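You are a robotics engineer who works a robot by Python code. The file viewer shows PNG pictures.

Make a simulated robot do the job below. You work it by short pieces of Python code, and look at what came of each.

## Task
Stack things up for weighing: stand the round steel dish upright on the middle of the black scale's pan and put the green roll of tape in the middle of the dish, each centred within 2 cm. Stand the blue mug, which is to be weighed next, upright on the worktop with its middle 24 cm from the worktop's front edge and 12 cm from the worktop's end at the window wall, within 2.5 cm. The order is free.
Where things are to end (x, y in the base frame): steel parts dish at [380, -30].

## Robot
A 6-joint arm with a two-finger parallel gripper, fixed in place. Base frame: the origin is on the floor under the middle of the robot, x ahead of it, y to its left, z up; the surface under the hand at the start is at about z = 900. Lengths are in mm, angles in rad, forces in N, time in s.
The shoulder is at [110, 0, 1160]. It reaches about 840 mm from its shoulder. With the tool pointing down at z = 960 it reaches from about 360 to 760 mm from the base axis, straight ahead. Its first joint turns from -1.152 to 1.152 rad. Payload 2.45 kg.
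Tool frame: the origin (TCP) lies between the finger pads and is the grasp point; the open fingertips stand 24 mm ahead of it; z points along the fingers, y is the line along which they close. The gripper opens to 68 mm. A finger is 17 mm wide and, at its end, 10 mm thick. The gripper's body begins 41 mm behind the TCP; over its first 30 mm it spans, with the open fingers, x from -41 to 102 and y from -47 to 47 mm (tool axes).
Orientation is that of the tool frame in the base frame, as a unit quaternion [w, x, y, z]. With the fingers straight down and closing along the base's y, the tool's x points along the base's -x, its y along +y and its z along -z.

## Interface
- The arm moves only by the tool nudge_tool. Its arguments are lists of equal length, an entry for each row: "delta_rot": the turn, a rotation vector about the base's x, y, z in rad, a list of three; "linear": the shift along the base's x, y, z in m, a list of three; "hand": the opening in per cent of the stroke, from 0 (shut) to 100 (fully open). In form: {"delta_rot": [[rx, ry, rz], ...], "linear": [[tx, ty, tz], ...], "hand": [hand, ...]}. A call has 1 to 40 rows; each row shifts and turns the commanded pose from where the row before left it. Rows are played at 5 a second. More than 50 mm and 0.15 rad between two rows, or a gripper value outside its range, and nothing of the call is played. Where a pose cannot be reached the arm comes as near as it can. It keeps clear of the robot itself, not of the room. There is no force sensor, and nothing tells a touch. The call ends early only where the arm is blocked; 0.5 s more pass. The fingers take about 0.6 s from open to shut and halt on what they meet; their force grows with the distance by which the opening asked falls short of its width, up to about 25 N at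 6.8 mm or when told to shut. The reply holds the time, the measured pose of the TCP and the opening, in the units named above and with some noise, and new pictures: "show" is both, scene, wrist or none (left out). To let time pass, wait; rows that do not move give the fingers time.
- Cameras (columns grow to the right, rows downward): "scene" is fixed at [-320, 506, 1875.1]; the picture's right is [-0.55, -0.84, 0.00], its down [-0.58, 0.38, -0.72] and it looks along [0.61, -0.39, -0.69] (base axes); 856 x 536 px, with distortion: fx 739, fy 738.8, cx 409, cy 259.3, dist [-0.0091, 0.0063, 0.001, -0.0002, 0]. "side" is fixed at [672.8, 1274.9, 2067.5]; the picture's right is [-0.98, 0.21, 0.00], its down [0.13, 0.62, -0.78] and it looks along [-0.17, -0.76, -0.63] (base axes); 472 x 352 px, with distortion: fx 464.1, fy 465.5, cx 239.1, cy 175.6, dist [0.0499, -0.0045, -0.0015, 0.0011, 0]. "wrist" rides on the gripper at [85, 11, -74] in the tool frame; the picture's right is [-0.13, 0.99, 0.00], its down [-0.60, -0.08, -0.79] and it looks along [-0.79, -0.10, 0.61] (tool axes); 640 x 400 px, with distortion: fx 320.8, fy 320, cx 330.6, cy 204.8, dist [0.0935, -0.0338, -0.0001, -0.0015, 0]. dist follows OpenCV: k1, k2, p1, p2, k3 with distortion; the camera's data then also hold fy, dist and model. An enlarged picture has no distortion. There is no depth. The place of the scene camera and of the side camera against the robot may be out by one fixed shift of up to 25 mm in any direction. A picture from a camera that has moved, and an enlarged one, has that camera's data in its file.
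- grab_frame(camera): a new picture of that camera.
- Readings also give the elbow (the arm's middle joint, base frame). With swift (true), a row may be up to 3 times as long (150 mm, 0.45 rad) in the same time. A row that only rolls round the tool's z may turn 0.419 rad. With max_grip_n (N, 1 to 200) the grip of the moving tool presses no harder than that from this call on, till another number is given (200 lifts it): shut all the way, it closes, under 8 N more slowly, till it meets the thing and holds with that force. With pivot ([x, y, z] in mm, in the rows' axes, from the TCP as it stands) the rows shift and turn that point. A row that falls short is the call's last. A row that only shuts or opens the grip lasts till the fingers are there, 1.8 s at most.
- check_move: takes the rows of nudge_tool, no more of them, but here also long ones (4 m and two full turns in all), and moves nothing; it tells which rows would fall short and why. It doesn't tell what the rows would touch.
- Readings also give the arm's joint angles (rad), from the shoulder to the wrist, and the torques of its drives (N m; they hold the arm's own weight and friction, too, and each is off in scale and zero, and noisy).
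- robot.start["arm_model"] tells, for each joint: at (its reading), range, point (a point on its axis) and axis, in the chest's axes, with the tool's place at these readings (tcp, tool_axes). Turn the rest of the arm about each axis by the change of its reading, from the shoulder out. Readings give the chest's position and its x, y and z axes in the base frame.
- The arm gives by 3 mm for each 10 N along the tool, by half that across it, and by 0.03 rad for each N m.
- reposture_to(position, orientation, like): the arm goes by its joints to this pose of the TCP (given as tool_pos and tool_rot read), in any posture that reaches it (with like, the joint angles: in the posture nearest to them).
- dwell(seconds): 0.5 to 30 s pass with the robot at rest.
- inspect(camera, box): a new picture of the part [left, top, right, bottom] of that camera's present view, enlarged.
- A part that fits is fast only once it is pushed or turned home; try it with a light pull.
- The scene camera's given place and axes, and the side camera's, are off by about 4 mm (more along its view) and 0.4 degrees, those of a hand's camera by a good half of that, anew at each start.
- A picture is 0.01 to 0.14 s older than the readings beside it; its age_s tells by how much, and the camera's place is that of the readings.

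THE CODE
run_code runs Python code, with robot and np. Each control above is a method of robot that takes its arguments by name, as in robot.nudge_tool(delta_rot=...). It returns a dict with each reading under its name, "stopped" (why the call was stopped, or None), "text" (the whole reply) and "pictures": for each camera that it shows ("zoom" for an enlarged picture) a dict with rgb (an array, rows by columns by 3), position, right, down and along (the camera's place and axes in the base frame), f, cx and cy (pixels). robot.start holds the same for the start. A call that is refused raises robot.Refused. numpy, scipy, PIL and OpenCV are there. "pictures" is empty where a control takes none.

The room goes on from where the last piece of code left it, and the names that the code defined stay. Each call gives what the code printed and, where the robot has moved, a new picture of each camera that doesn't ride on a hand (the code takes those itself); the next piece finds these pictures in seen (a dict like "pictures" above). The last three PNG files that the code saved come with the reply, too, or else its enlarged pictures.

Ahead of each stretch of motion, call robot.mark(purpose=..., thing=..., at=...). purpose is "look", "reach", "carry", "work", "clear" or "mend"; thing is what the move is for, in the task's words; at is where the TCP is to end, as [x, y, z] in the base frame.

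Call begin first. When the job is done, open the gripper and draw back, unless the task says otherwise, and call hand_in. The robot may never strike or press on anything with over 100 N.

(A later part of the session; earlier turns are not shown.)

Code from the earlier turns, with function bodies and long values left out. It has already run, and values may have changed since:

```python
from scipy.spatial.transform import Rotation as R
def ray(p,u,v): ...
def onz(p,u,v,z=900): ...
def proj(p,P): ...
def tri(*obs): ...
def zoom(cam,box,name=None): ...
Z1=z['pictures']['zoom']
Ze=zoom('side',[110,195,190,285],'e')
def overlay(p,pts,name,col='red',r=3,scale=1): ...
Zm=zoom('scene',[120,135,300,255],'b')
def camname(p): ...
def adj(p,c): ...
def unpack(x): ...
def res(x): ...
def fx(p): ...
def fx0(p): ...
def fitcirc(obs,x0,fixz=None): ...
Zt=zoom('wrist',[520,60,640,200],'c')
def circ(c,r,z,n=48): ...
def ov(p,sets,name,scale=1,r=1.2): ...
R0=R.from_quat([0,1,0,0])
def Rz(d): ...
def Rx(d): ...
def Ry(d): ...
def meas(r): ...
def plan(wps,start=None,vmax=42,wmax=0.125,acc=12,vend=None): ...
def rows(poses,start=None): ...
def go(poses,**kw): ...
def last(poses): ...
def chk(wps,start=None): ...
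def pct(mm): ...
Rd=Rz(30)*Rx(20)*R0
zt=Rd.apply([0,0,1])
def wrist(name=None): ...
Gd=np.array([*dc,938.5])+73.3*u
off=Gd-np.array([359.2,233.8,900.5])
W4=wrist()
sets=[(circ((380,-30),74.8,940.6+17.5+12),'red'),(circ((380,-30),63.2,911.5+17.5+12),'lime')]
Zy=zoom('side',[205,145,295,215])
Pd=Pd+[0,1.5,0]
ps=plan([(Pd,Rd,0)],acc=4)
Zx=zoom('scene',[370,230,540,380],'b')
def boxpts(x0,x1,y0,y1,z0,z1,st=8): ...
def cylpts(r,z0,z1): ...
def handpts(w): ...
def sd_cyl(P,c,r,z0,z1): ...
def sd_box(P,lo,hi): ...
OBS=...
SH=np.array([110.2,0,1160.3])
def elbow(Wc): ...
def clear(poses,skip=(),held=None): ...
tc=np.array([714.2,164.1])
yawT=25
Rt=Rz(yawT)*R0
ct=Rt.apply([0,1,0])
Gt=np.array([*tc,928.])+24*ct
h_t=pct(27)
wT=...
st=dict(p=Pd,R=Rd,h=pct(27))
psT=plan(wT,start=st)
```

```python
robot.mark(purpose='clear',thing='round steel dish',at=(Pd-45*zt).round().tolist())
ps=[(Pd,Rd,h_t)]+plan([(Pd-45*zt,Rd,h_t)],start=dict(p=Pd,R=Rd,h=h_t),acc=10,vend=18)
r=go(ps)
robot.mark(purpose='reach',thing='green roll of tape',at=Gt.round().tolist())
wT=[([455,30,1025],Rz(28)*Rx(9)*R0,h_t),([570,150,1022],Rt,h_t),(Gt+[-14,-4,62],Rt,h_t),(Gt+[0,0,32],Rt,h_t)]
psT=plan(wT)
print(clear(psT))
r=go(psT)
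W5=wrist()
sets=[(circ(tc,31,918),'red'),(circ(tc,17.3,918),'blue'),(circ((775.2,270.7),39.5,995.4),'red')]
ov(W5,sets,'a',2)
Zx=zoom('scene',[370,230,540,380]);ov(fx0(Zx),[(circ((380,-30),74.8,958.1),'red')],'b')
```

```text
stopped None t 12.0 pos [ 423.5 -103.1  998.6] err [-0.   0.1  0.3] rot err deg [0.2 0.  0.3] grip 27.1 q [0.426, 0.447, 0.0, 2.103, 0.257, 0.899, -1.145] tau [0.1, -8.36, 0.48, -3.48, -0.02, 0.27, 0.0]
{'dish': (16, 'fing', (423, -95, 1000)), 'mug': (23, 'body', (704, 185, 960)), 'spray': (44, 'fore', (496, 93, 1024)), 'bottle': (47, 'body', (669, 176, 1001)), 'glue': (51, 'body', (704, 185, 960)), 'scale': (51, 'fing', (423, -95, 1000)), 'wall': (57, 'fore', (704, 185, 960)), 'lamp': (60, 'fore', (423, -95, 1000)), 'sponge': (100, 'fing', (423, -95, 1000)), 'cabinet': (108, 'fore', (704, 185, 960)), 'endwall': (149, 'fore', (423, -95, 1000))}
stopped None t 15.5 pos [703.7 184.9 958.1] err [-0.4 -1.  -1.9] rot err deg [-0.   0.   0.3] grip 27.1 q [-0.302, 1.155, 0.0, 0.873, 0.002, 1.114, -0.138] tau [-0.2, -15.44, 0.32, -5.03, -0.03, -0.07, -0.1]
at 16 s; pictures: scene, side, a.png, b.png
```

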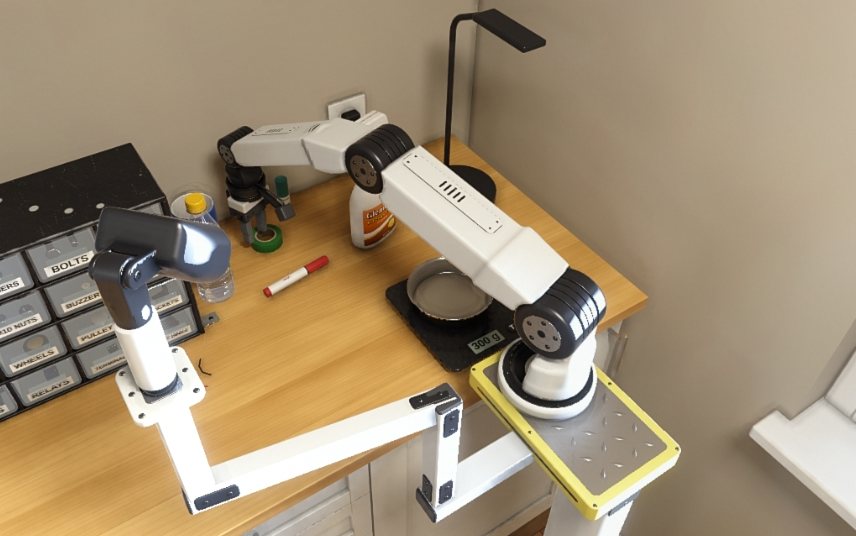

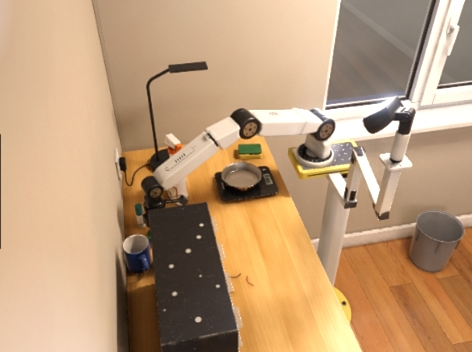

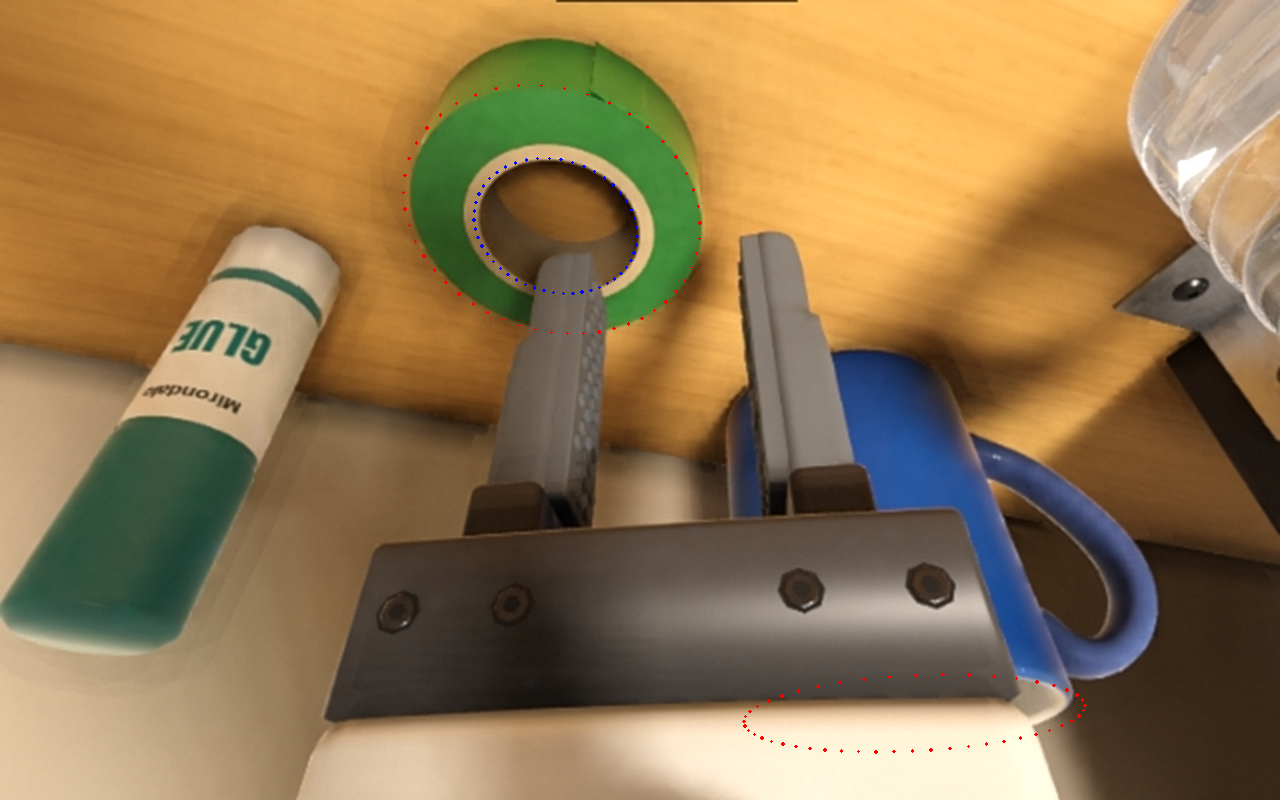

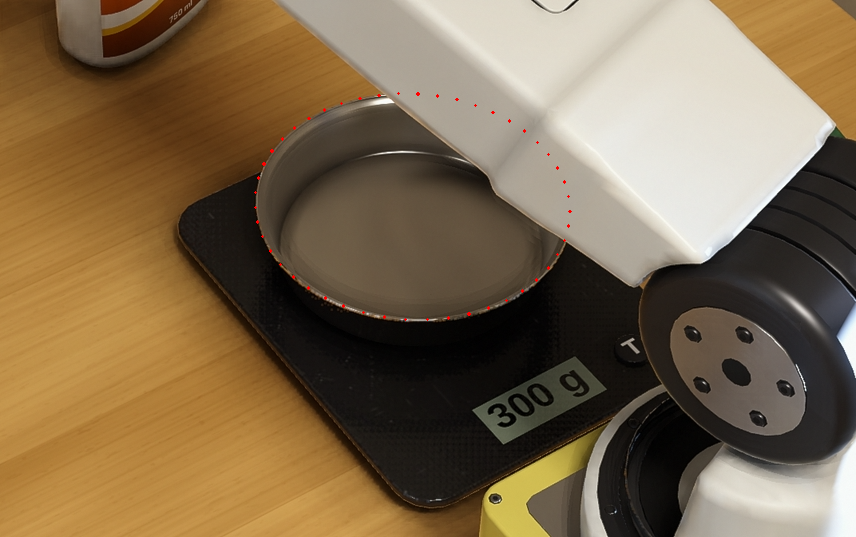

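```python
o_=[(u_/2,v_/2) for u_,v_ in [(411,190),(425,130),(470,97),(530,86),(650,128),(690,180),(701,230),(680,290),(630,323),(500,316),(440,265)]]
i_=[(u_/2,v_/2) for u_,v_ in [(479,215),(495,177),(545,159),(600,175),(632,210),(638,240),(620,276),(510,275)]]
fo=fitcirc([(W5,o_)],[714,164,918,30],918.3);fi=fitcirc([(W5,i_)],[714,164,918,17],918.3);print(fo,fi)
tc=(fo[0][:2]+fi[0][:2])/2
Gt=np.array([*tc,930.])+22.4*ct+[0.3,0.7,0]
robot.mark(purpose='reach',thing='green roll of tape',at=Gt.round().tolist())
ps=plan([(Gt+[0,0,16],Rt,pct(32)),(Gt,Rt,pct(32))],acc=8)+[(Gt,Rt,0)]
r=go(ps,max_grip_n=15)
W6=wrist()
sets=[(circ(tc,30.3,918.3),'red'),(circ(tc,16.5,918.3),'blue'),(circ((775.2,270.7),39.5,995.4),'red')]
ov(W6,sets,'a',2)
```

```text
(array([ 713.5,  164.8, 2092.9,   30.6]), np.float64(0.8348994934085532)) (array([714.1, 164.7, 918. ,  17.1]), np.float64(0.35648975527787385))
stopped None t 17.8 pos [704.8 186.3 930.3] err [0.2 0.5 0.3] rot err deg [ 0.1 -0.1  0.3] grip 14.8 q [-0.302, 1.211, 0.0, 0.853, 0.002, 1.075, -0.138] tau [-0.18, -15.25, 0.34, -4.88, 0.02, -0.03, -0.06]
at 18 s; pictures: scene, side, a.png
```

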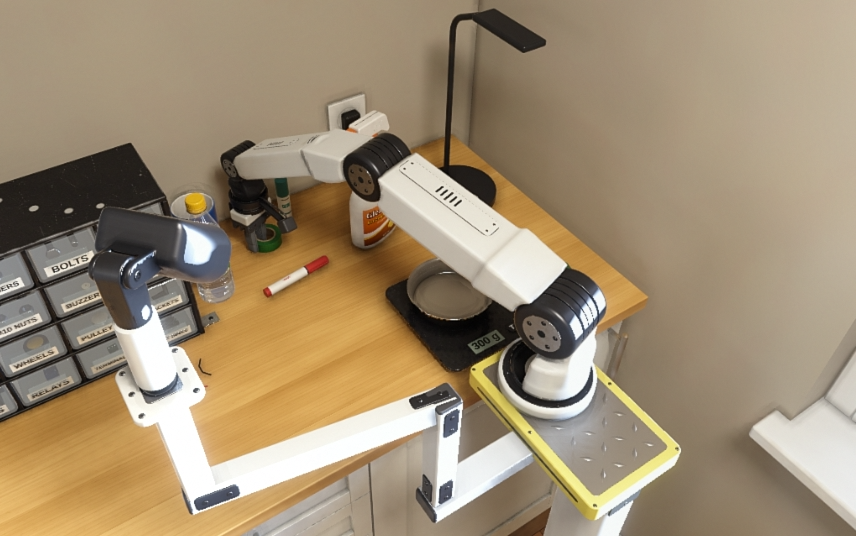

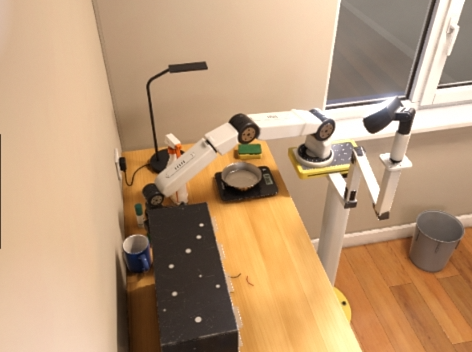

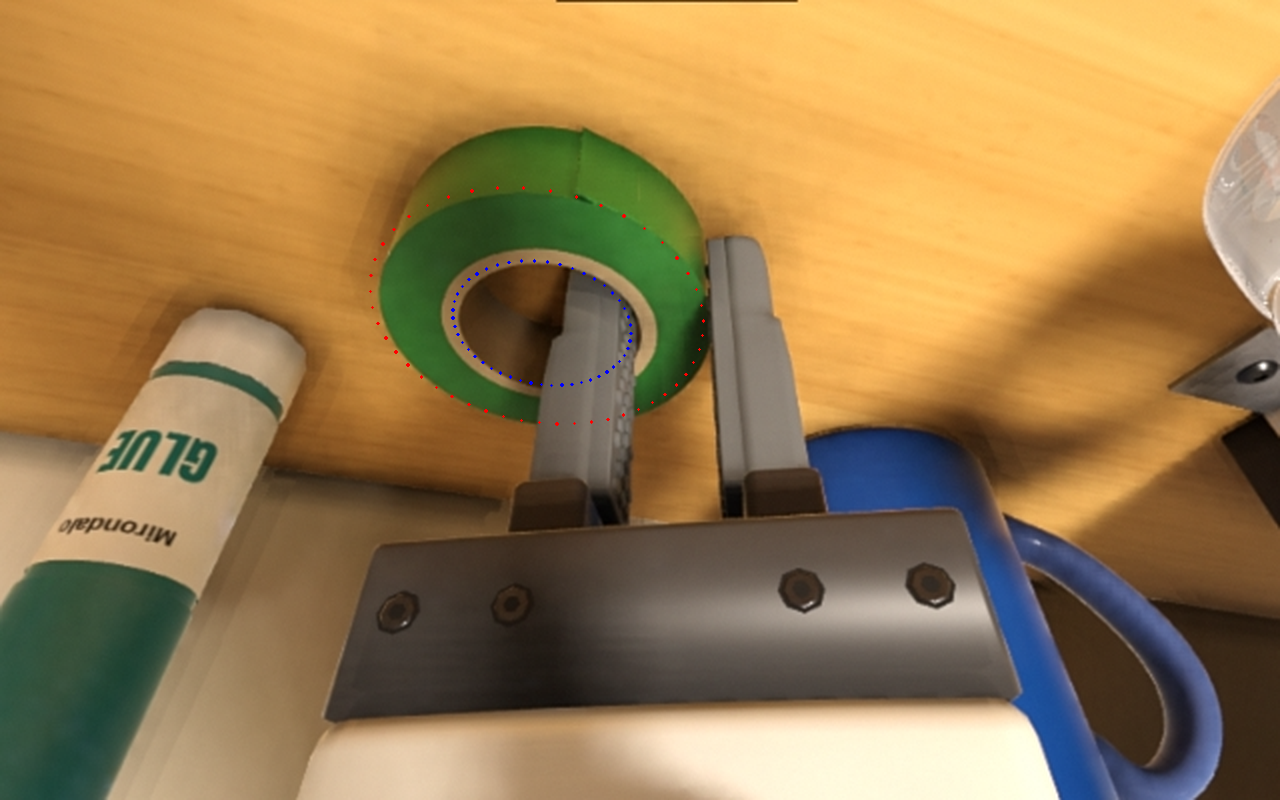

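```python
Pt=np.array([380,-30,962.])+22.3*ct
heldT=np.r_[circ((0,-22.4),30.5,30),circ((0,-22.4),30.5,12)]
ps=plan([(Gt+[-10,-3,40],Rt,0),([575,150,1012],Rt,0),([455,60,1020],Rt,0),(Pt+[8,7,46],Rt,0),(Pt,Rt,0)],vend=8)
print(len(ps),clear(ps,held=heldT));print([p[0] for p in ps[-7:]])
c_=robot.check_move(**rows(ps+[(Pt-[0,0,12],Rt,0)]))['text'];print(c_)
if 'every row is in reach' in c_:
    robot.mark(purpose='carry',thing='green roll of tape',at=(Pt-[0,0,8]).round().tolist())
    r=go(ps)
    W7=wrist()
    sets=[(circ((380,-30),30.3,950),'red'),(circ((380,-30),74.8,958.1),'red'),(circ((380,-30),63.2,929),'lime')]
    ov(W7,sets,'a',2)
    Zx=zoom('scene',[370,230,540,380],'b');Zy=zoom('side',[205,145,295,215],'c')
```

```text
16 {'dish': (-20, 'fing', (370, -9, 962)), 'scale': (13, 'held', (370, -9, 962)), 'mug': (23, 'body', (703, 185, 937)), 'glue': (37, 'held', (703, 185, 937)), 'bottle': (45, 'fore', (703, 185, 937)), 'spray': (48, 'fore', (540, 130, 1015)), 'wall': (57, 'fore', (703, 185, 937)), 'cabinet': (108, 'fore', (703, 185, 937)), 'sponge': (117, 'held', (370, -9, 967)), 'lamp': (187, 'fore', (374, -5, 999)), 'endwall': (285, 'fore', (370, -9, 967))}
[array([ 449.2,   55.4, 1019.9]), array([ 418.6,   30.6, 1018. ]), array([ 391.6,    8.3, 1013.5]), array([374.9,  -6. , 999.7]), array([371.5,  -8.9, 980. ]), array([370.7,  -9.7, 967.3]), array([370.6,  -9.8, 962. ])]
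every row is in reach
stopped None t 21.4 pos [369.4 -10.5 961.6] err [-1.2 -0.7 -0.4] rot err deg [ 0.1 -0.1  0.3] grip 14.7 q [0.042, 0.302, 0.0, 2.508, 0.007, 0.33, -0.487] tau [-0.18, -5.11, 0.32, -2.76, 0.06, -0.16, -0.1]
at 21 s; pictures: scene, side, a.png, b.png, c.png
```

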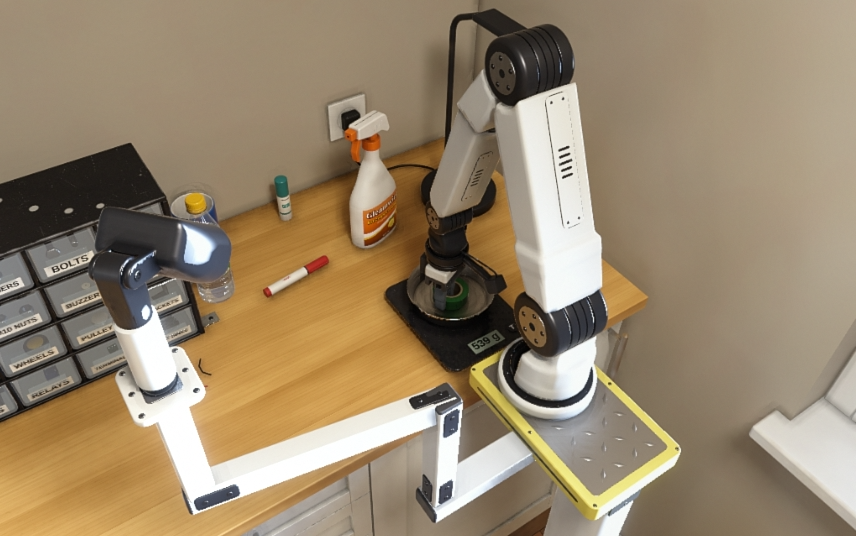

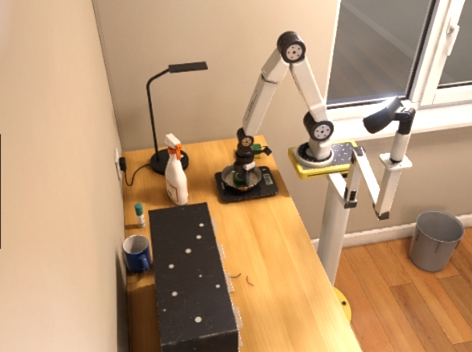

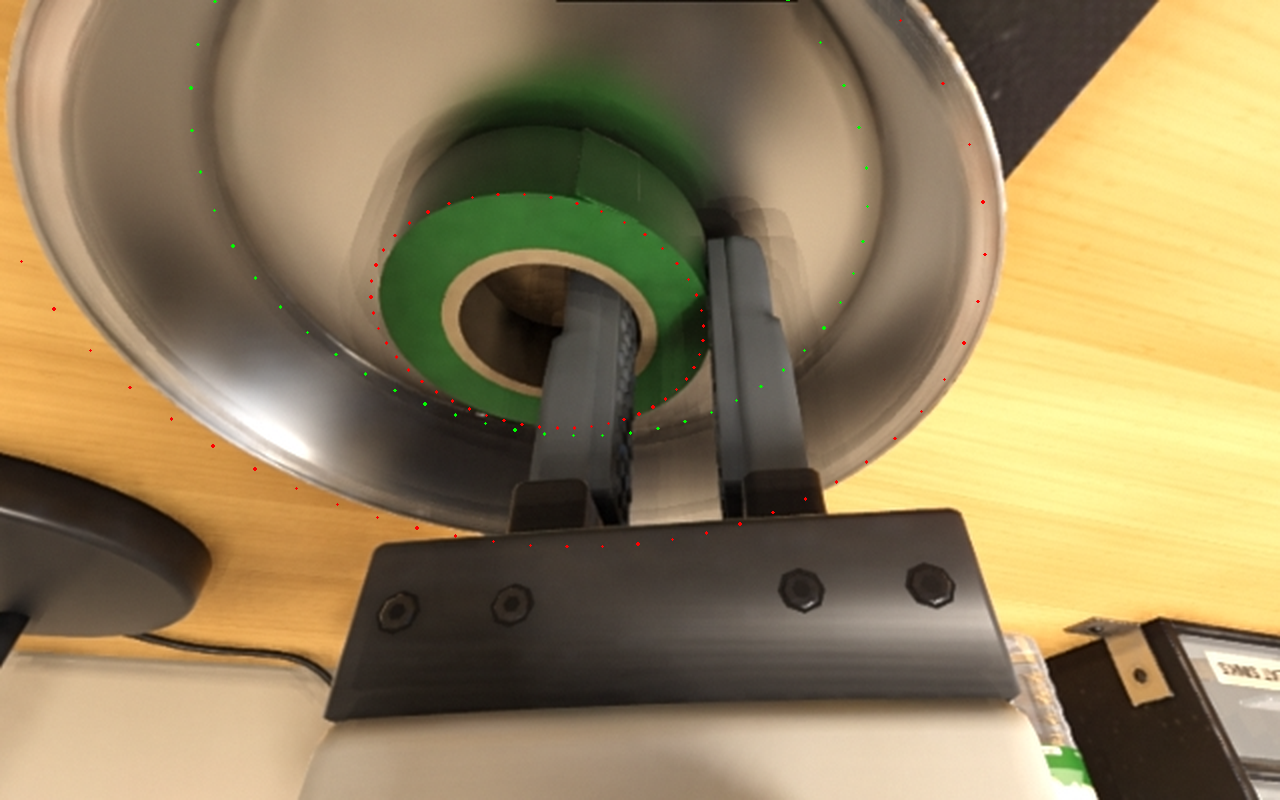

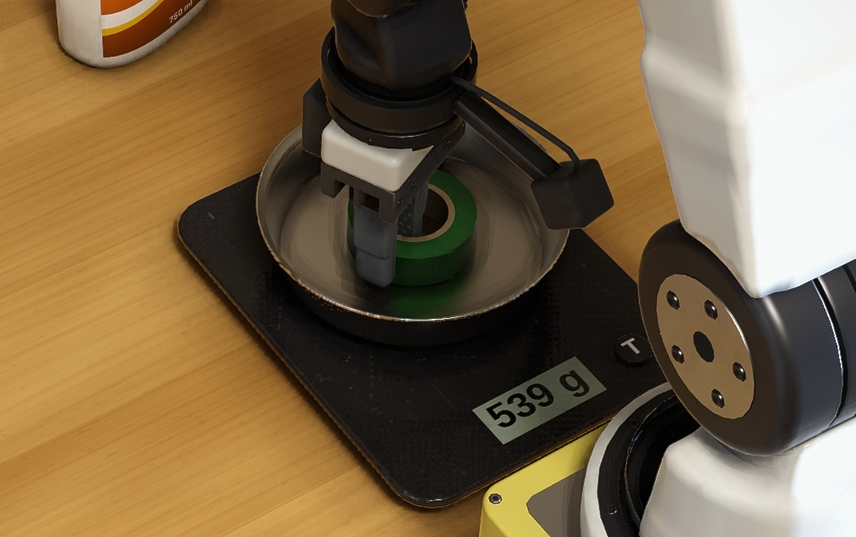

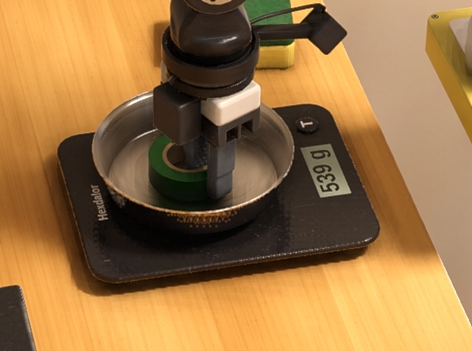

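```python
print('dish in wrist',fitcirc([(W7,[(u_/2,v_/2) for u_,v_ in [(7,90),(18,190),(70,295),(170,395),(300,475),(450,525),(850,475),(940,395),(990,300),(1005,200),(985,100),(925,5)]])],[380,-30,958,75],958.1))
Zm2=zoom('scene',[150,165,250,230]);Ze2=zoom('side',[112,222,172,280])
rim_t=[(383,326),(393,297),(420,272),(460,251),(510,239),(555,240),(582,254),(580,282),(550,314),(500,340),(445,353),(400,349)]
mf=fitcirc([(fx0(Zm),[(251,330),(263,298),(300,271),(400,260),(435,278),(447,305),(440,333),(260,353)]),(fx0(Ze),[(128,197),(140,172),(165,158),(190,154),(220,163),(232,185),(220,211),(180,227),(145,220)]),(fx0(Zt),rim_t)],[775,270,995,40]);print(mf)
mc=mf[0][:2];mr=mf[0][3];mz=mf[0][2]
sets=[(circ(mc,mr,mz),'red'),(circ(mc,mr,905),'lime'),(circ(mc,mr,950),'yellow')]
ov(fx0(Zt),sets,'a',1.6);ov(W5,sets,'b',2);ov(fx0(Ze2),sets,'c',2)
```

```text
dish in wrist (array([376.6, -27.6, 958. ,  73.3]), np.float64(0.5232287490257335))
(array([775.7, 270.1, 994.6,  39.7]), np.float64(2.7757016734968545))
at 21 s; pictures: a.png, b.png, c.png
```

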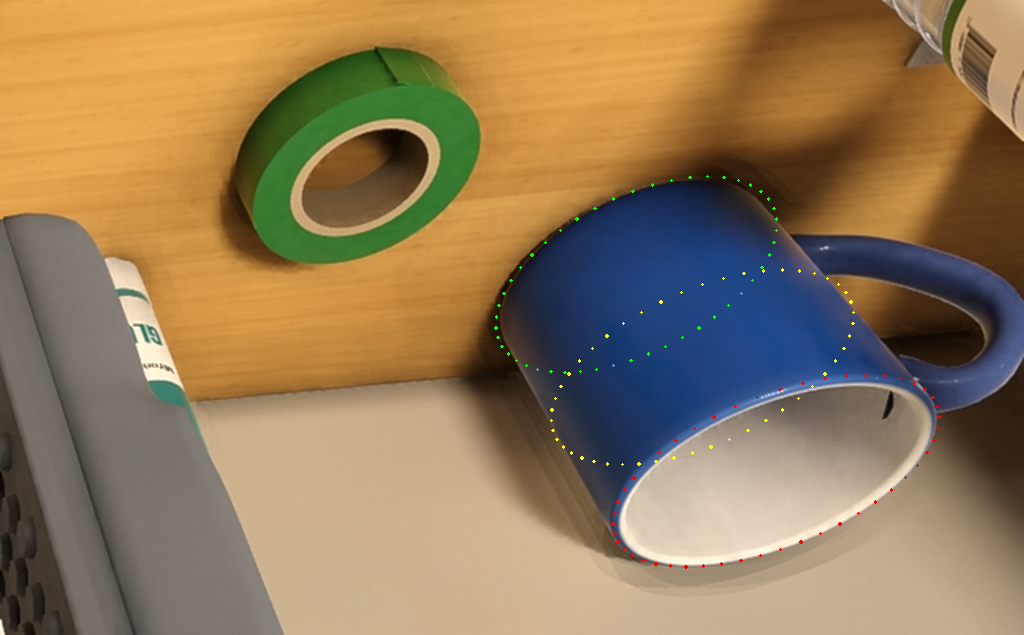

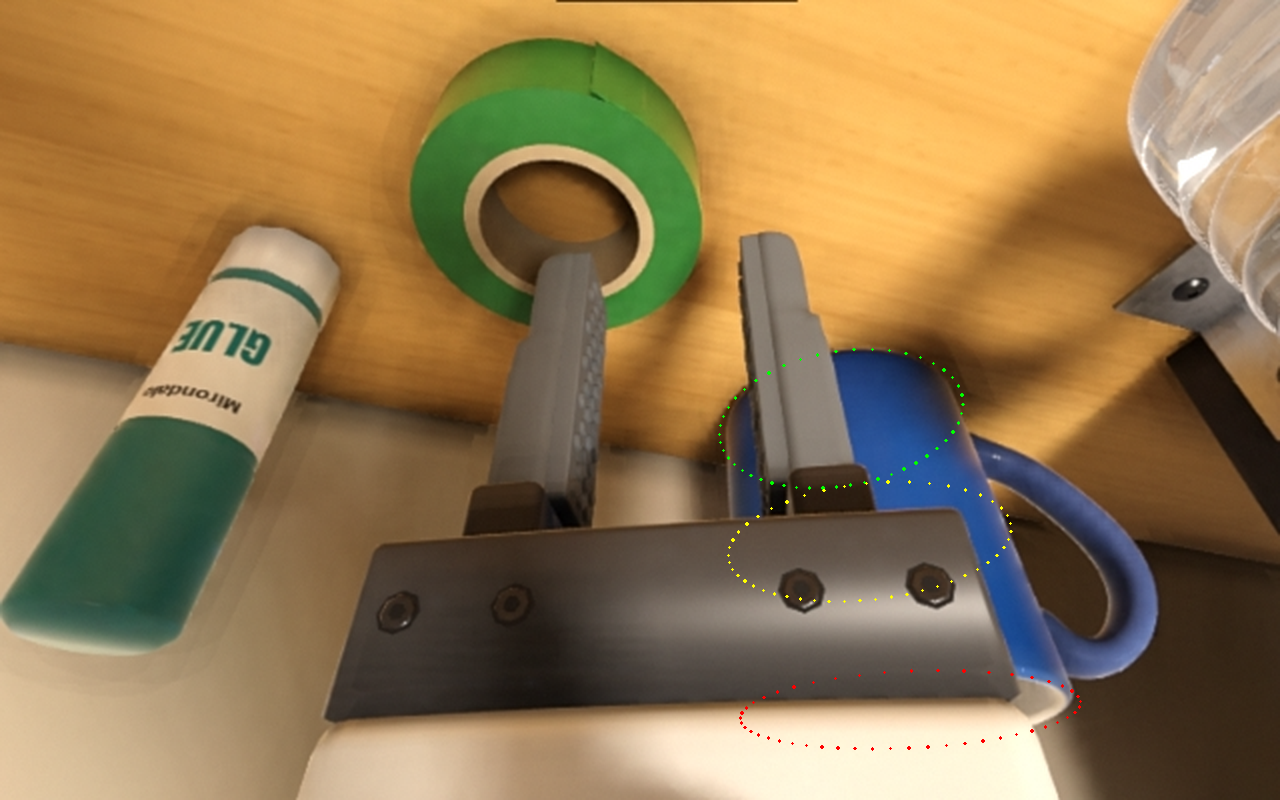

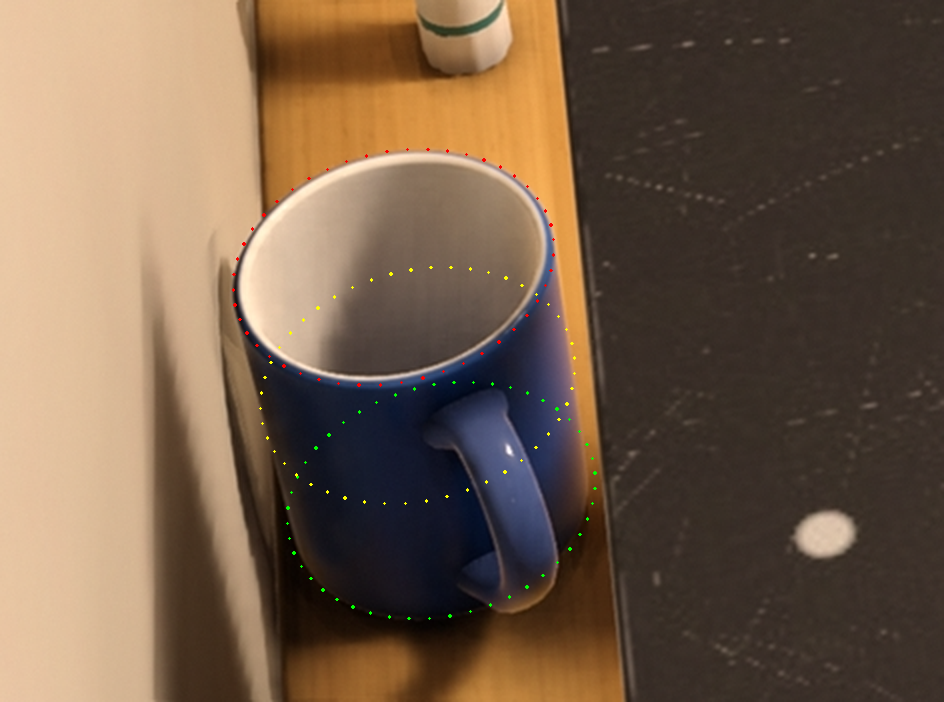

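```python
mc=np.array([775.5,270.0]);mz=995.5
def mugpose(a,t,side,depth=22,rw=36.0):
    Rm=Rz(a)*Ry(-t)*R0
    c=Rm.apply([0,1,0]);zt_=Rm.apply([0,0,1]);hd=np.array([np.cos(np.radians(a)),np.sin(np.radians(a)),0])
    mid=np.array([*mc,mz-depth/2])+side*rw*c          # middle of the overlap of pad and wall
    tip=mid+zt_*(depth/2)/np.cos(np.radians(t))
    return tip-24*zt_,Rm
out=[]
for side in(1,-1):
  for a in range(-10,100,10):
    for t in(10,15,20,25,30,35,40):
        G,Rm=mugpose(a,t,side)
        z_=Rm.apply([0,0,1]);Wc=G-177*z_;d=elbow(Wc)[1]
        if d>648: continue
        cl=clear([(G,Rm,pct(24)),(G-40*z_,Rm,pct(24)),(G+[0,0,25],Rm,pct(6))],skip=(('mug','fing'),))
        k=list(cl.items())
        out.append((k[0][1][0],side,a,t,round(d),G.round(),[(n,v[:2]) for n,v in k[:4]]))
for o in sorted(out,key=lambda o:-o[0])[:25]: print(o)
```

```text
(28, 1, 80, 25, 647, array([739., 271., 995.]), [('mug', (28, 'body')), ('bottle', (29, 'body')), ('wall', (35, 'fore')), ('glue', (47, 'cam'))])
(27, 1, 70, 25, 639, array([740., 278., 995.]), [('bottle', (27, 'body')), ('mug', (28, 'body')), ('wall', (40, 'body')), ('cabinet', (45, 'body'))])
(24, 1, 70, 30, 630, array([740., 277., 994.]), [('mug', (24, 'body')), ('bottle', (27, 'body')), ('wall', (41, 'body')), ('cabinet', (47, 'fing'))])
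(24, 1, 80, 30, 640, array([739., 271., 994.]), [('mug', (24, 'body')), ('bottle', (29, 'body')), ('wall', (37, 'fore')), ('glue', (42, 'cam'))])
(21, 1, 60, 20, 645, array([742., 284., 996.]), [('bottle', (21, 'body')), ('mug', (31, 'body')), ('cabinet', (35, 'body')), ('wall', (38, 'body'))])
(21, 1, 60, 25, 633, array([742., 284., 995.]), [('bottle', (21, 'body')), ('mug', (28, 'body')), ('cabinet', (39, 'body')), ('wall', (40, 'body'))])
(21, 1, 60, 30, 622, array([741., 283., 994.]), [('bottle', (21, 'body')), ('mug', (24, 'body')), ('cabinet', (40, 'fing')), ('wall', (43, 'body'))])
(20, 1, 60, 35, 613, array([741., 283., 993.]), [('mug', (20, 'body')), ('bottle', (21, 'body')), ('cabinet', (39, 'fing')), ('wall', (45, 'body'))])
(20, 1, 70, 35, 622, array([740., 277., 993.]), [('mug', (20, 'body')), ('bottle', (27, 'body')), ('spray', (42, 'fore')), ('wall', (43, 'body'))])
(20, 1, 80, 35, 635, array([739., 270., 993.]), [('mug', (20, 'body')), ('spray', (29, 'fore')), ('bottle', (30, 'body')), ('glue', (37, 'cam'))])
(17, -1, 10, 30, 619, array([776., 234., 994.]), [('wall', (17, 'fing')), ('bottle', (22, 'cam')), ('mug', (23, 'body')), ('cabinet', (76, 'fore'))])
(16, 1, 60, 40, 604, array([741., 283., 992.]), [('mug', (16, 'body')), ('bottle', (21, 'body')), ('cabinet', (39, 'fing')), ('wall', (45, 'fing'))])
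(16, 1, 70, 40, 615, array([740., 276., 992.]), [('mug', (16, 'body')), ('bottle', (27, 'body')), ('spray', (29, 'fore')), ('wall', (44, 'body'))])
(16, 1, 80, 40, 630, array([739., 270., 992.]), [('spray', (16, 'fore')), ('mug', (16, 'body')), ('bottle', (31, 'body')), ('glue', (34, 'cam'))])
(15, -1, 10, 25, 633, array([777., 234., 995.]), [('wall', (15, 'body')), ('bottle', (22, 'cam')), ('mug', (28, 'body')), ('cabinet', (73, 'fore'))])
(14, -1, 10, 35, 606, array([776., 233., 993.]), [('bottle', (14, 'fore')), ('wall', (16, 'fing')), ('mug', (19, 'body')), ('cabinet', (78, 'fore'))])
(13, 1, 50, 20, 644, array([745., 290., 996.]), [('bottle', (13, 'body')), ('cabinet', (30, 'body')), ('mug', (31, 'body')), ('wall', (38, 'body'))])
(11, 1, 50, 25, 631, array([745., 289., 995.]), [('bottle', (11, 'body')), ('mug', (28, 'body')), ('cabinet', (34, 'body')), ('wall', (41, 'body'))])
(11, 1, 50, 30, 618, array([744., 289., 994.]), [('bottle', (11, 'body')), ('mug', (24, 'body')), ('cabinet', (37, 'fing')), ('wall', (42, 'fing'))])
(11, 1, 50, 35, 607, array([744., 288., 993.]), [('bottle', (11, 'body')), ('mug', (20, 'body')), ('cabinet', (37, 'fing')), ('wall', (42, 'fing'))])
(11, 1, 50, 40, 597, array([744., 288., 992.]), [('bottle', (11, 'body')), ('mug', (16, 'body')), ('cabinet', (36, 'fing')), ('wall', (41, 'fing'))])
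(10, -1, 10, 20, 648, array([778., 234., 996.]), [('wall', (10, 'body')), ('bottle', (22, 'cam')), ('mug', (31, 'body')), ('cabinet', (71, 'fore'))])
(10, -1, 10, 40, 594, array([776., 233., 992.]), [('bottle', (10, 'fore')), ('wall', (15, 'fing')), ('mug', (16, 'body')), ('glue', (79, 'body'))])
(8, 1, 40, 20, 645, array([749., 295., 996.]), [('bottle', (8, 'cam')), ('cabinet', (23, 'body')), ('mug', (31, 'body')), ('wall', (33, 'body'))])
(8, -1, 20, 30, 624, array([783., 234., 994.]), [('wall', (8, 'fing')), ('mug', (24, 'body')), ('bottle', (38, 'fore')), ('spray', (66, 'fore'))])
at 21 s; pictures: none, as the robot has not moved
```

```python
def Rm_(a,t): return Rz(a)*Ry(-t)*R0
Gm,Rmug=mugpose(70,25,1,depth=24)
zm=Rmug.apply([0,0,1]);h_m=pct(25);h_r=pct(31)
up=Pt+[0,0,45]
pre=Gm+np.array([-5,-14,44])
wM=[([450,85,1040],Rm_(30,6),h_r),([575,160,1058],Rm_(42,15),h_m),([680,200,1056],Rm_(60,23),h_m),(pre,Rmug,h_m)]
psM=plan(wM,start=dict(p=up,R=Rt,h=h_r))
print(Gm,len(psM),clear(psM))
# held mug in the tool frame
hz=np.radians(108)
mugpts=np.concatenate([circ(mc,40.5,z,32) for z in(900.5,925,950,975,996)]+[[[mc[0]+rr*np.cos(hz)+s*np.sin(hz),mc[1]+rr*np.sin(hz)-s*np.cos(hz),z] for rr in(50,65,80) for s in(-8,8) for z in(915,940,965,988)]])
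heldM=Rmug.inv().apply(mugpts-Gm);footM=Rmug.inv().apply(np.r_[mc,900.5]-Gm)
def mugat(c,a,lift): 
    Rm=Rm_(a,25);return (np.array([c[0],c[1],900.5+lift])-Rm.apply(footM),Rm,0)
tgt=np.array([451.0,-227.5])-3*np.array([np.cos(np.radians(58)),np.sin(np.radians(58))])
wC=[mugat(mc+[-9,-12],69,22),mugat((715,190),58,50),mugat((600,140),42,80),mugat((490,85),34,90),mugat((455,-40),28,90),mugat((449,-190),21,65),mugat(tgt,20,12)]
psC=plan(wC,start=dict(p=Gm,R=Rmug,h=0),vmax=36,acc=8)
print(len(psC),clear(psC,skip=('mug',),held=heldM))
print(robot.check_move(**rows([(up,Rt,h_r)]+psM+[(Gm,Rmug,h_m)]))['text'])
print(robot.check_move(**rows([(up,Rt,h_r),psM[6],(Gm,Rmug,h_m)]+psC))['text'])
```

```text
[740.1 278.  993.3] 15 {'mug': (16, 'fing', (735, 264, 1037)), 'dish': (26, 'fing', (374, -3, 1009)), 'bottle': (27, 'body', (731, 257, 1039)), 'spray': (32, 'cam', (669, 194, 1056)), 'wall': (45, 'body', (735, 264, 1037)), 'cabinet': (58, 'body', (735, 264, 1037)), 'scale': (66, 'fing', (374, -3, 1009)), 'glue': (78, 'cam', (735, 264, 1037)), 'sponge': (157, 'fing', (374, -3, 1009)), 'lamp': (187, 'fore', (374, -3, 1009)), 'endwall': (291, 'fore', (374, -3, 1009))}
24 {'wall': (1, 'held', (738, 276, 998)), 'bottle': (20, 'body', (724, 257, 1022)), 'cabinet': (22, 'held', (734, 270, 1009)), 'dish': (25, 'held', (432, -89, 1076)), 'spray': (36, 'cam', (658, 192, 1051)), 'scale': (46, 'held', (432, -189, 1021)), 'glue': (49, 'held', (687, 209, 1041)), 'sponge': (52, 'held', (432, -195, 1010)), 'lamp': (60, 'held', (432, -195, 1010)), 'endwall': (72, 'fore', (432, -197, 1005))}
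every row is in reach
every row is in reach
at 21 s; pictures: scene, side
```

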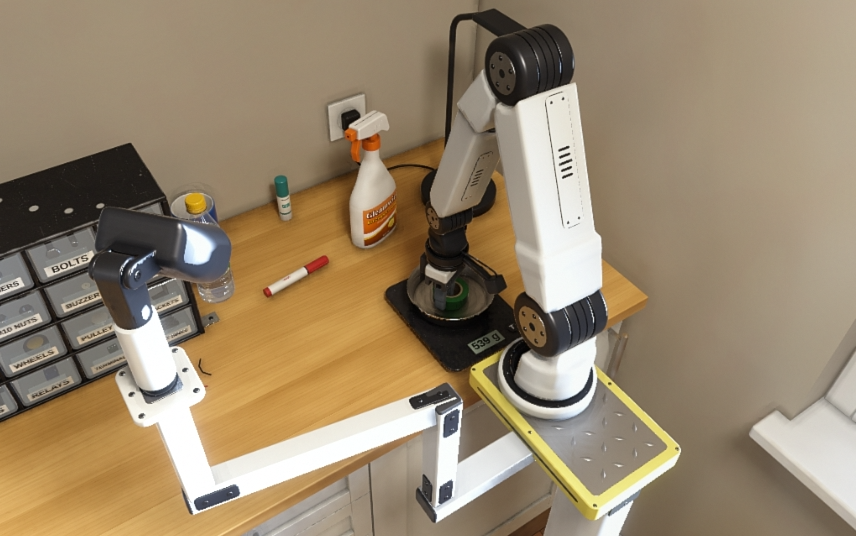

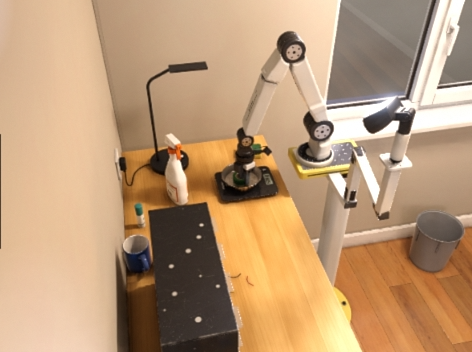

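```python
def dense(poses,n=4):
    o=[]
    for (p0,r0,h0),(p1,r1,h1) in zip(poses[:-1],poses[1:]):
        rv=(r1*r0.inv()).as_rotvec()
        for s in np.arange(n)/n:o.append((p0+(p1-p0)*s,R.from_rotvec(rv*s)*r0,h0+(h1-h0)*s))
    return o+[poses[-1]]
print(clear(dense(psM)));print(clear(dense(psC),skip=('mug',),held=heldM))
sets=[(circ((641,295),34,z),c) for z,c in((910,'red'),(960,'lime'),(1020,'blue'),(1075,'red'))]+[(circ((641,295),20,1118),'red')]
ov(W5,sets,'a',1.5);ov(W4,sets,'b',1.5);ov(fx0(Z1),sets,'c')
```

```text
{'mug': (16, 'fing', (735, 264, 1037)), 'dish': (26, 'fing', (374, -3, 1009)), 'bottle': (27, 'body', (728, 253, 1040)), 'spray': (31, 'cam', (660, 190, 1056)), 'wall': (45, 'body', (735, 264, 1037)), 'cabinet': (58, 'body', (735, 264, 1037)), 'scale': (66, 'fing', (374, -3, 1009)), 'glue': (78, 'cam', (735, 264, 1037)), 'sponge': (157, 'fing', (374, -3, 1009)), 'lamp': (187, 'fore', (374, -3, 1009)), 'endwall': (291, 'fore', (374, -3, 1009))}
{'wall': (1, 'held', (738, 276, 998)), 'bottle': (19, 'held', (642, 187, 1056)), 'cabinet': (22, 'held', (736, 273, 1003)), 'dish': (23, 'held', (432, -97, 1074)), 'spray': (36, 'cam', (658, 192, 1051)), 'scale': (46, 'held', (432, -192, 1016)), 'glue': (48, 'held', (673, 201, 1046)), 'sponge': (52, 'held', (432, -195, 1008)), 'lamp': (60, 'held', (432, -190, 1018)), 'endwall': (72, 'fore', (432, -197, 1005))}
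at 21 s; pictures: a.png, b.png, c.png
```

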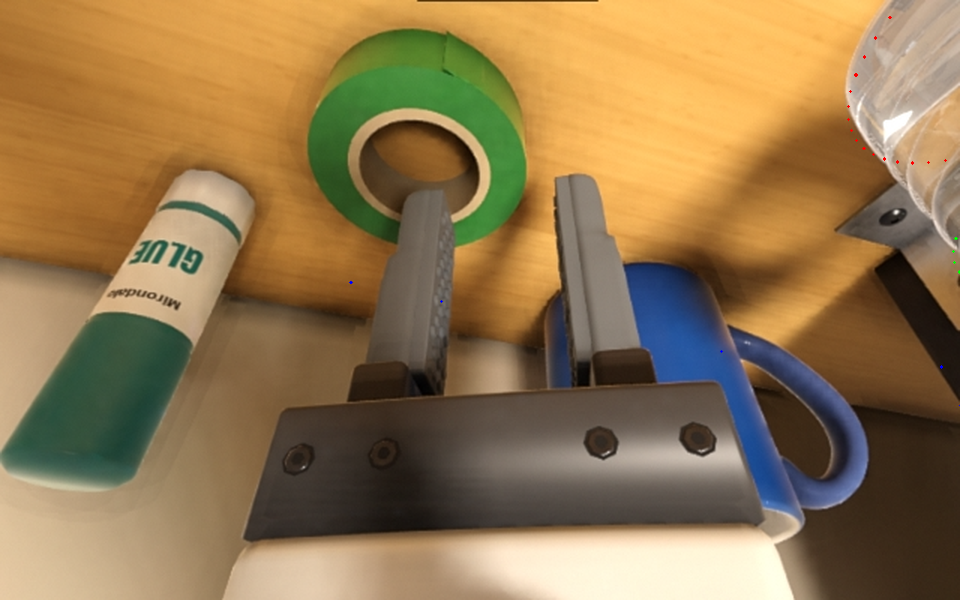

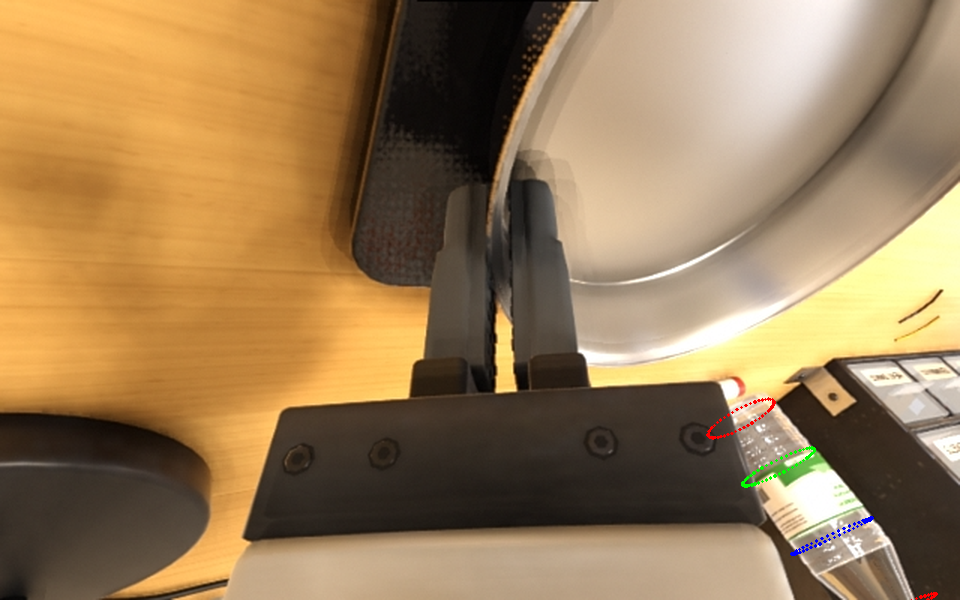

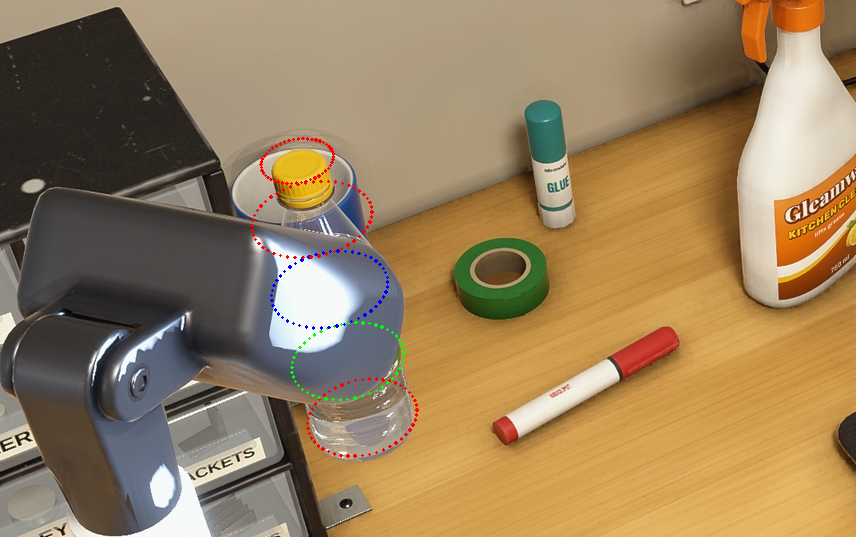

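```python
robot.mark(purpose='clear',thing='green roll of tape',at=up.round().tolist())
ps=[(Pt,Rt,h_r)]+plan([(up,Rt,h_r)],start=dict(p=Pt,R=Rt,h=h_r),acc=10,vend=18)
r=go(ps,max_grip_n=200)
robot.mark(purpose='reach',thing='blue mug',at=Gm.round().tolist())
psM=plan(wM,vend=9)
print(clear(dense(psM)))
r=go(psM)
W8=wrist()
sets=[(circ(mc,39.7,mz),'red'),(circ(mc,39.7,905),'lime')]
ov(W8,sets,'a',2)
Zx=zoom('scene',[130,130,330,270],'b');Zy=zoom('side',[110,190,200,280],'c')
```

```text
stopped None t 23.0 pos [ 369.4   -9.5 1008. ] err [-1.2  0.3  1. ] rot err deg [ 0.1 -0.1  0.3] grip 30.4 q [0.042, 0.129, 0.0, 2.508, 0.003, 0.504, -0.485] tau [0.05, -5.03, 0.36, -3.39, 0.01, 0.04, -0.04]
{'mug': (16, 'fing', (735, 264, 1037)), 'dish': (26, 'fing', (374, -3, 1009)), 'bottle': (27, 'body', (728, 253, 1040)), 'spray': (30, 'cam', (658, 188, 1056)), 'wall': (45, 'body', (735, 264, 1037)), 'cabinet': (58, 'body', (735, 264, 1037)), 'scale': (66, 'fing', (374, -3, 1009)), 'glue': (78, 'cam', (735, 264, 1037)), 'sponge': (157, 'fing', (374, -3, 1009)), 'lamp': (187, 'fore', (374, -3, 1009)), 'endwall': (291, 'fore', (374, -3, 1009))}
stopped None t 26.5 pos [ 733.6  264.  1036.9] err [-1.5 -0.  -0.4] rot err deg [-0.2  0.2  0.1] grip 25.3 q [-0.312, 1.098, 0.0, 0.794, 0.401, 1.012, -1.084] tau [-0.4, -15.27, 0.27, -5.75, 0.15, -0.21, 0.01]
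at 27 s; pictures: scene, side, a.png, b.png, c.png
```

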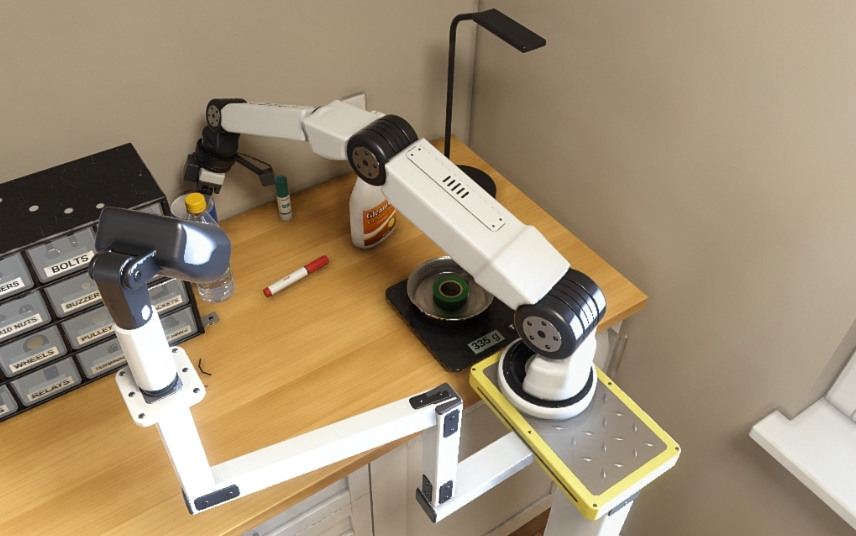

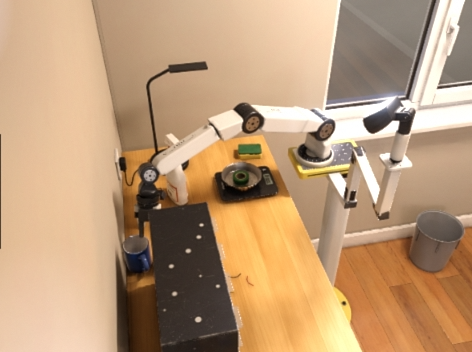

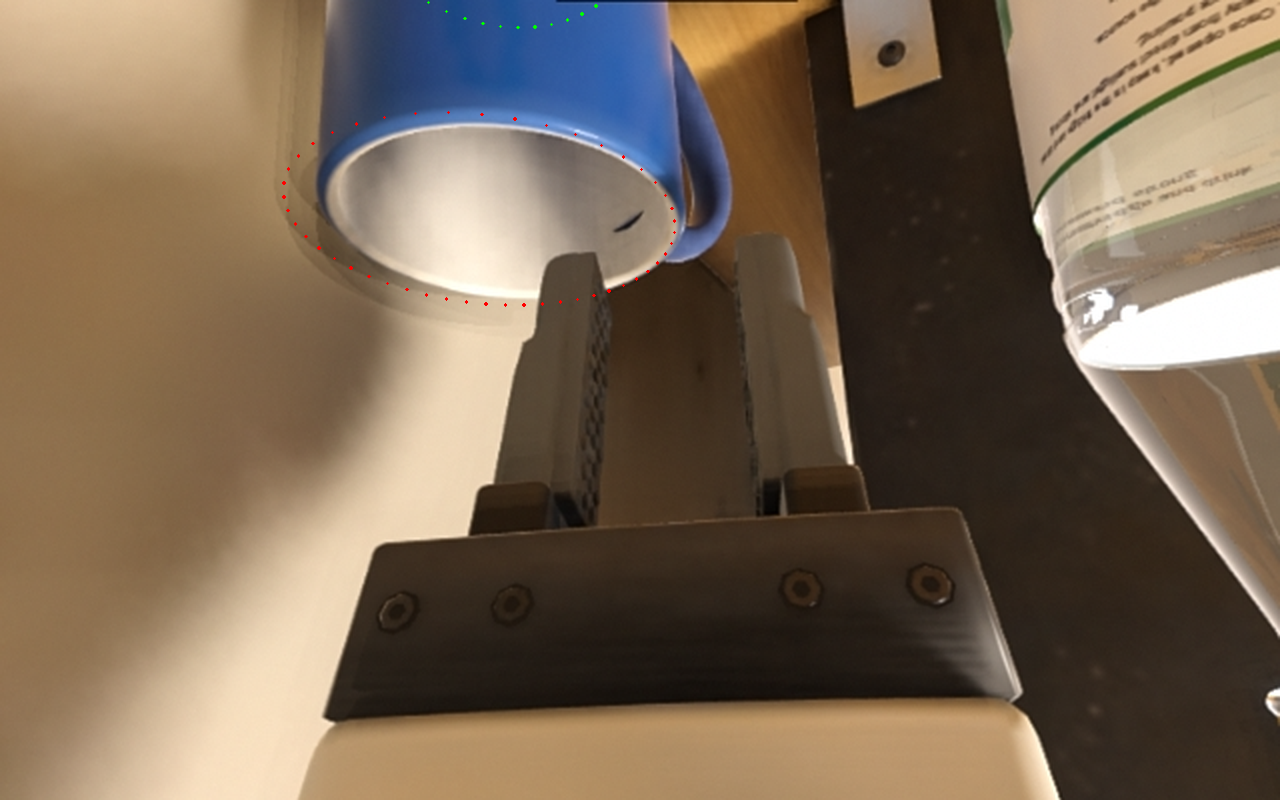

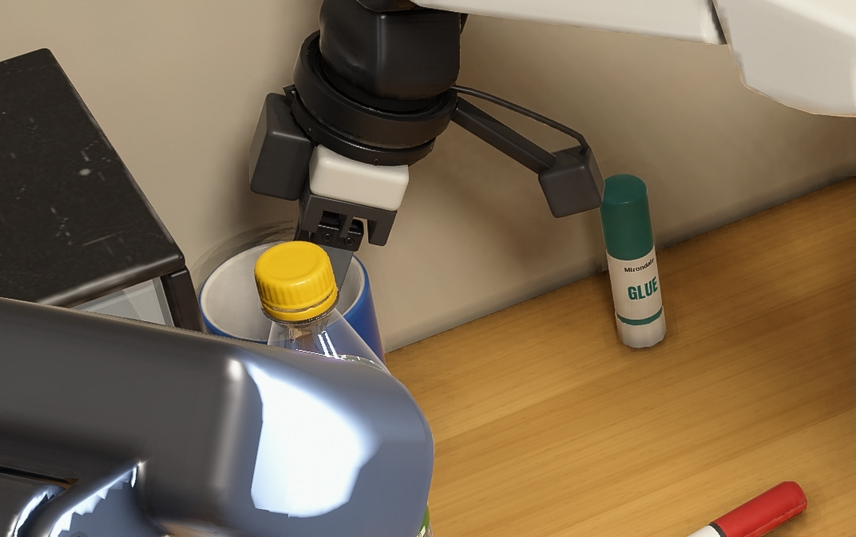

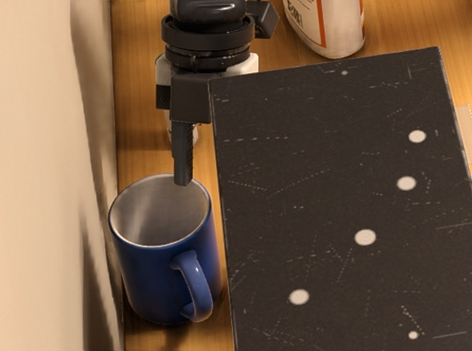

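```python
Zw8=zoom('wrist',[130,20,390,180],'a')
rimo=[(u_/2,v_/2) for u_,v_ in [(318,192),(326,222),(360,258),(420,286),(500,299),(620,287),(665,262),(684,225)]]
rimi=[(u_/2,v_/2) for u_,v_ in [(326,190),(345,158),(400,132),(470,122),(540,128),(610,152),(660,188),(678,222)]]
for z in(991,993,995,997):
    print(z,fitcirc([(W8,rimo)],[775,270,995,39],z),fitcirc([(W8,rimi)],[775,270,995,39],z))
print(fitcirc([(W8,rimo),(fx0(Zm),[(251,330),(263,298),(300,271),(400,260),(435,278),(447,305),(440,333),(260,353)]),(fx0(Ze),[(128,197),(140,172),(165,158),(190,154),(220,163),(232,185),(220,211),(180,227),(145,220)]),(fx0(Zt),rim_t)],[775,270,995,40]))
Zy=zoom('side',[112,222,172,280]);ov(fx0(Zy),[(circ(mc,mr,mf[0][2]),'red')],'b',2)
p_,R_=meas(r);tips=R_.apply([[a,b,24] for a in(-8.5,8.5) for b in(-22.6,-12.6,12.6,22.6)])+p_
ov(W8,[(tips,'red')],'c',2,3)
```

```text
991 (array([777.3, 278.3, 995. ,  40.1]), np.float64(0.8074020498121754)) (array([776.8, 277.6, 995. ,  38.3]), np.float64(0.4165353704647927))
993 (array([774.9, 275.4, 984.9,  39.1]), np.float64(0.7864572783351207)) (array([ 774.5,  274.7, 2285.4,   37.4]), np.float64(0.40571548302758487))
995 (array([772.6, 272.5, 995. ,  38. ]), np.float64(0.7654600149426045)) (array([772.1, 271.8, 994.8,  36.4]), np.float64(0.39489947674305625))
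997 (array([770.3, 269.6, 994.4,  37. ]), np.float64(0.7444861772119111)) (array([769.8, 268.9, 994.4,  35.4]), np.float64(0.3840779329656243))
(array([774.5, 270.7, 994.7,  39.4]), np.float64(4.148533279876581))
at 27 s; pictures: a.png, b.png, c.png
```

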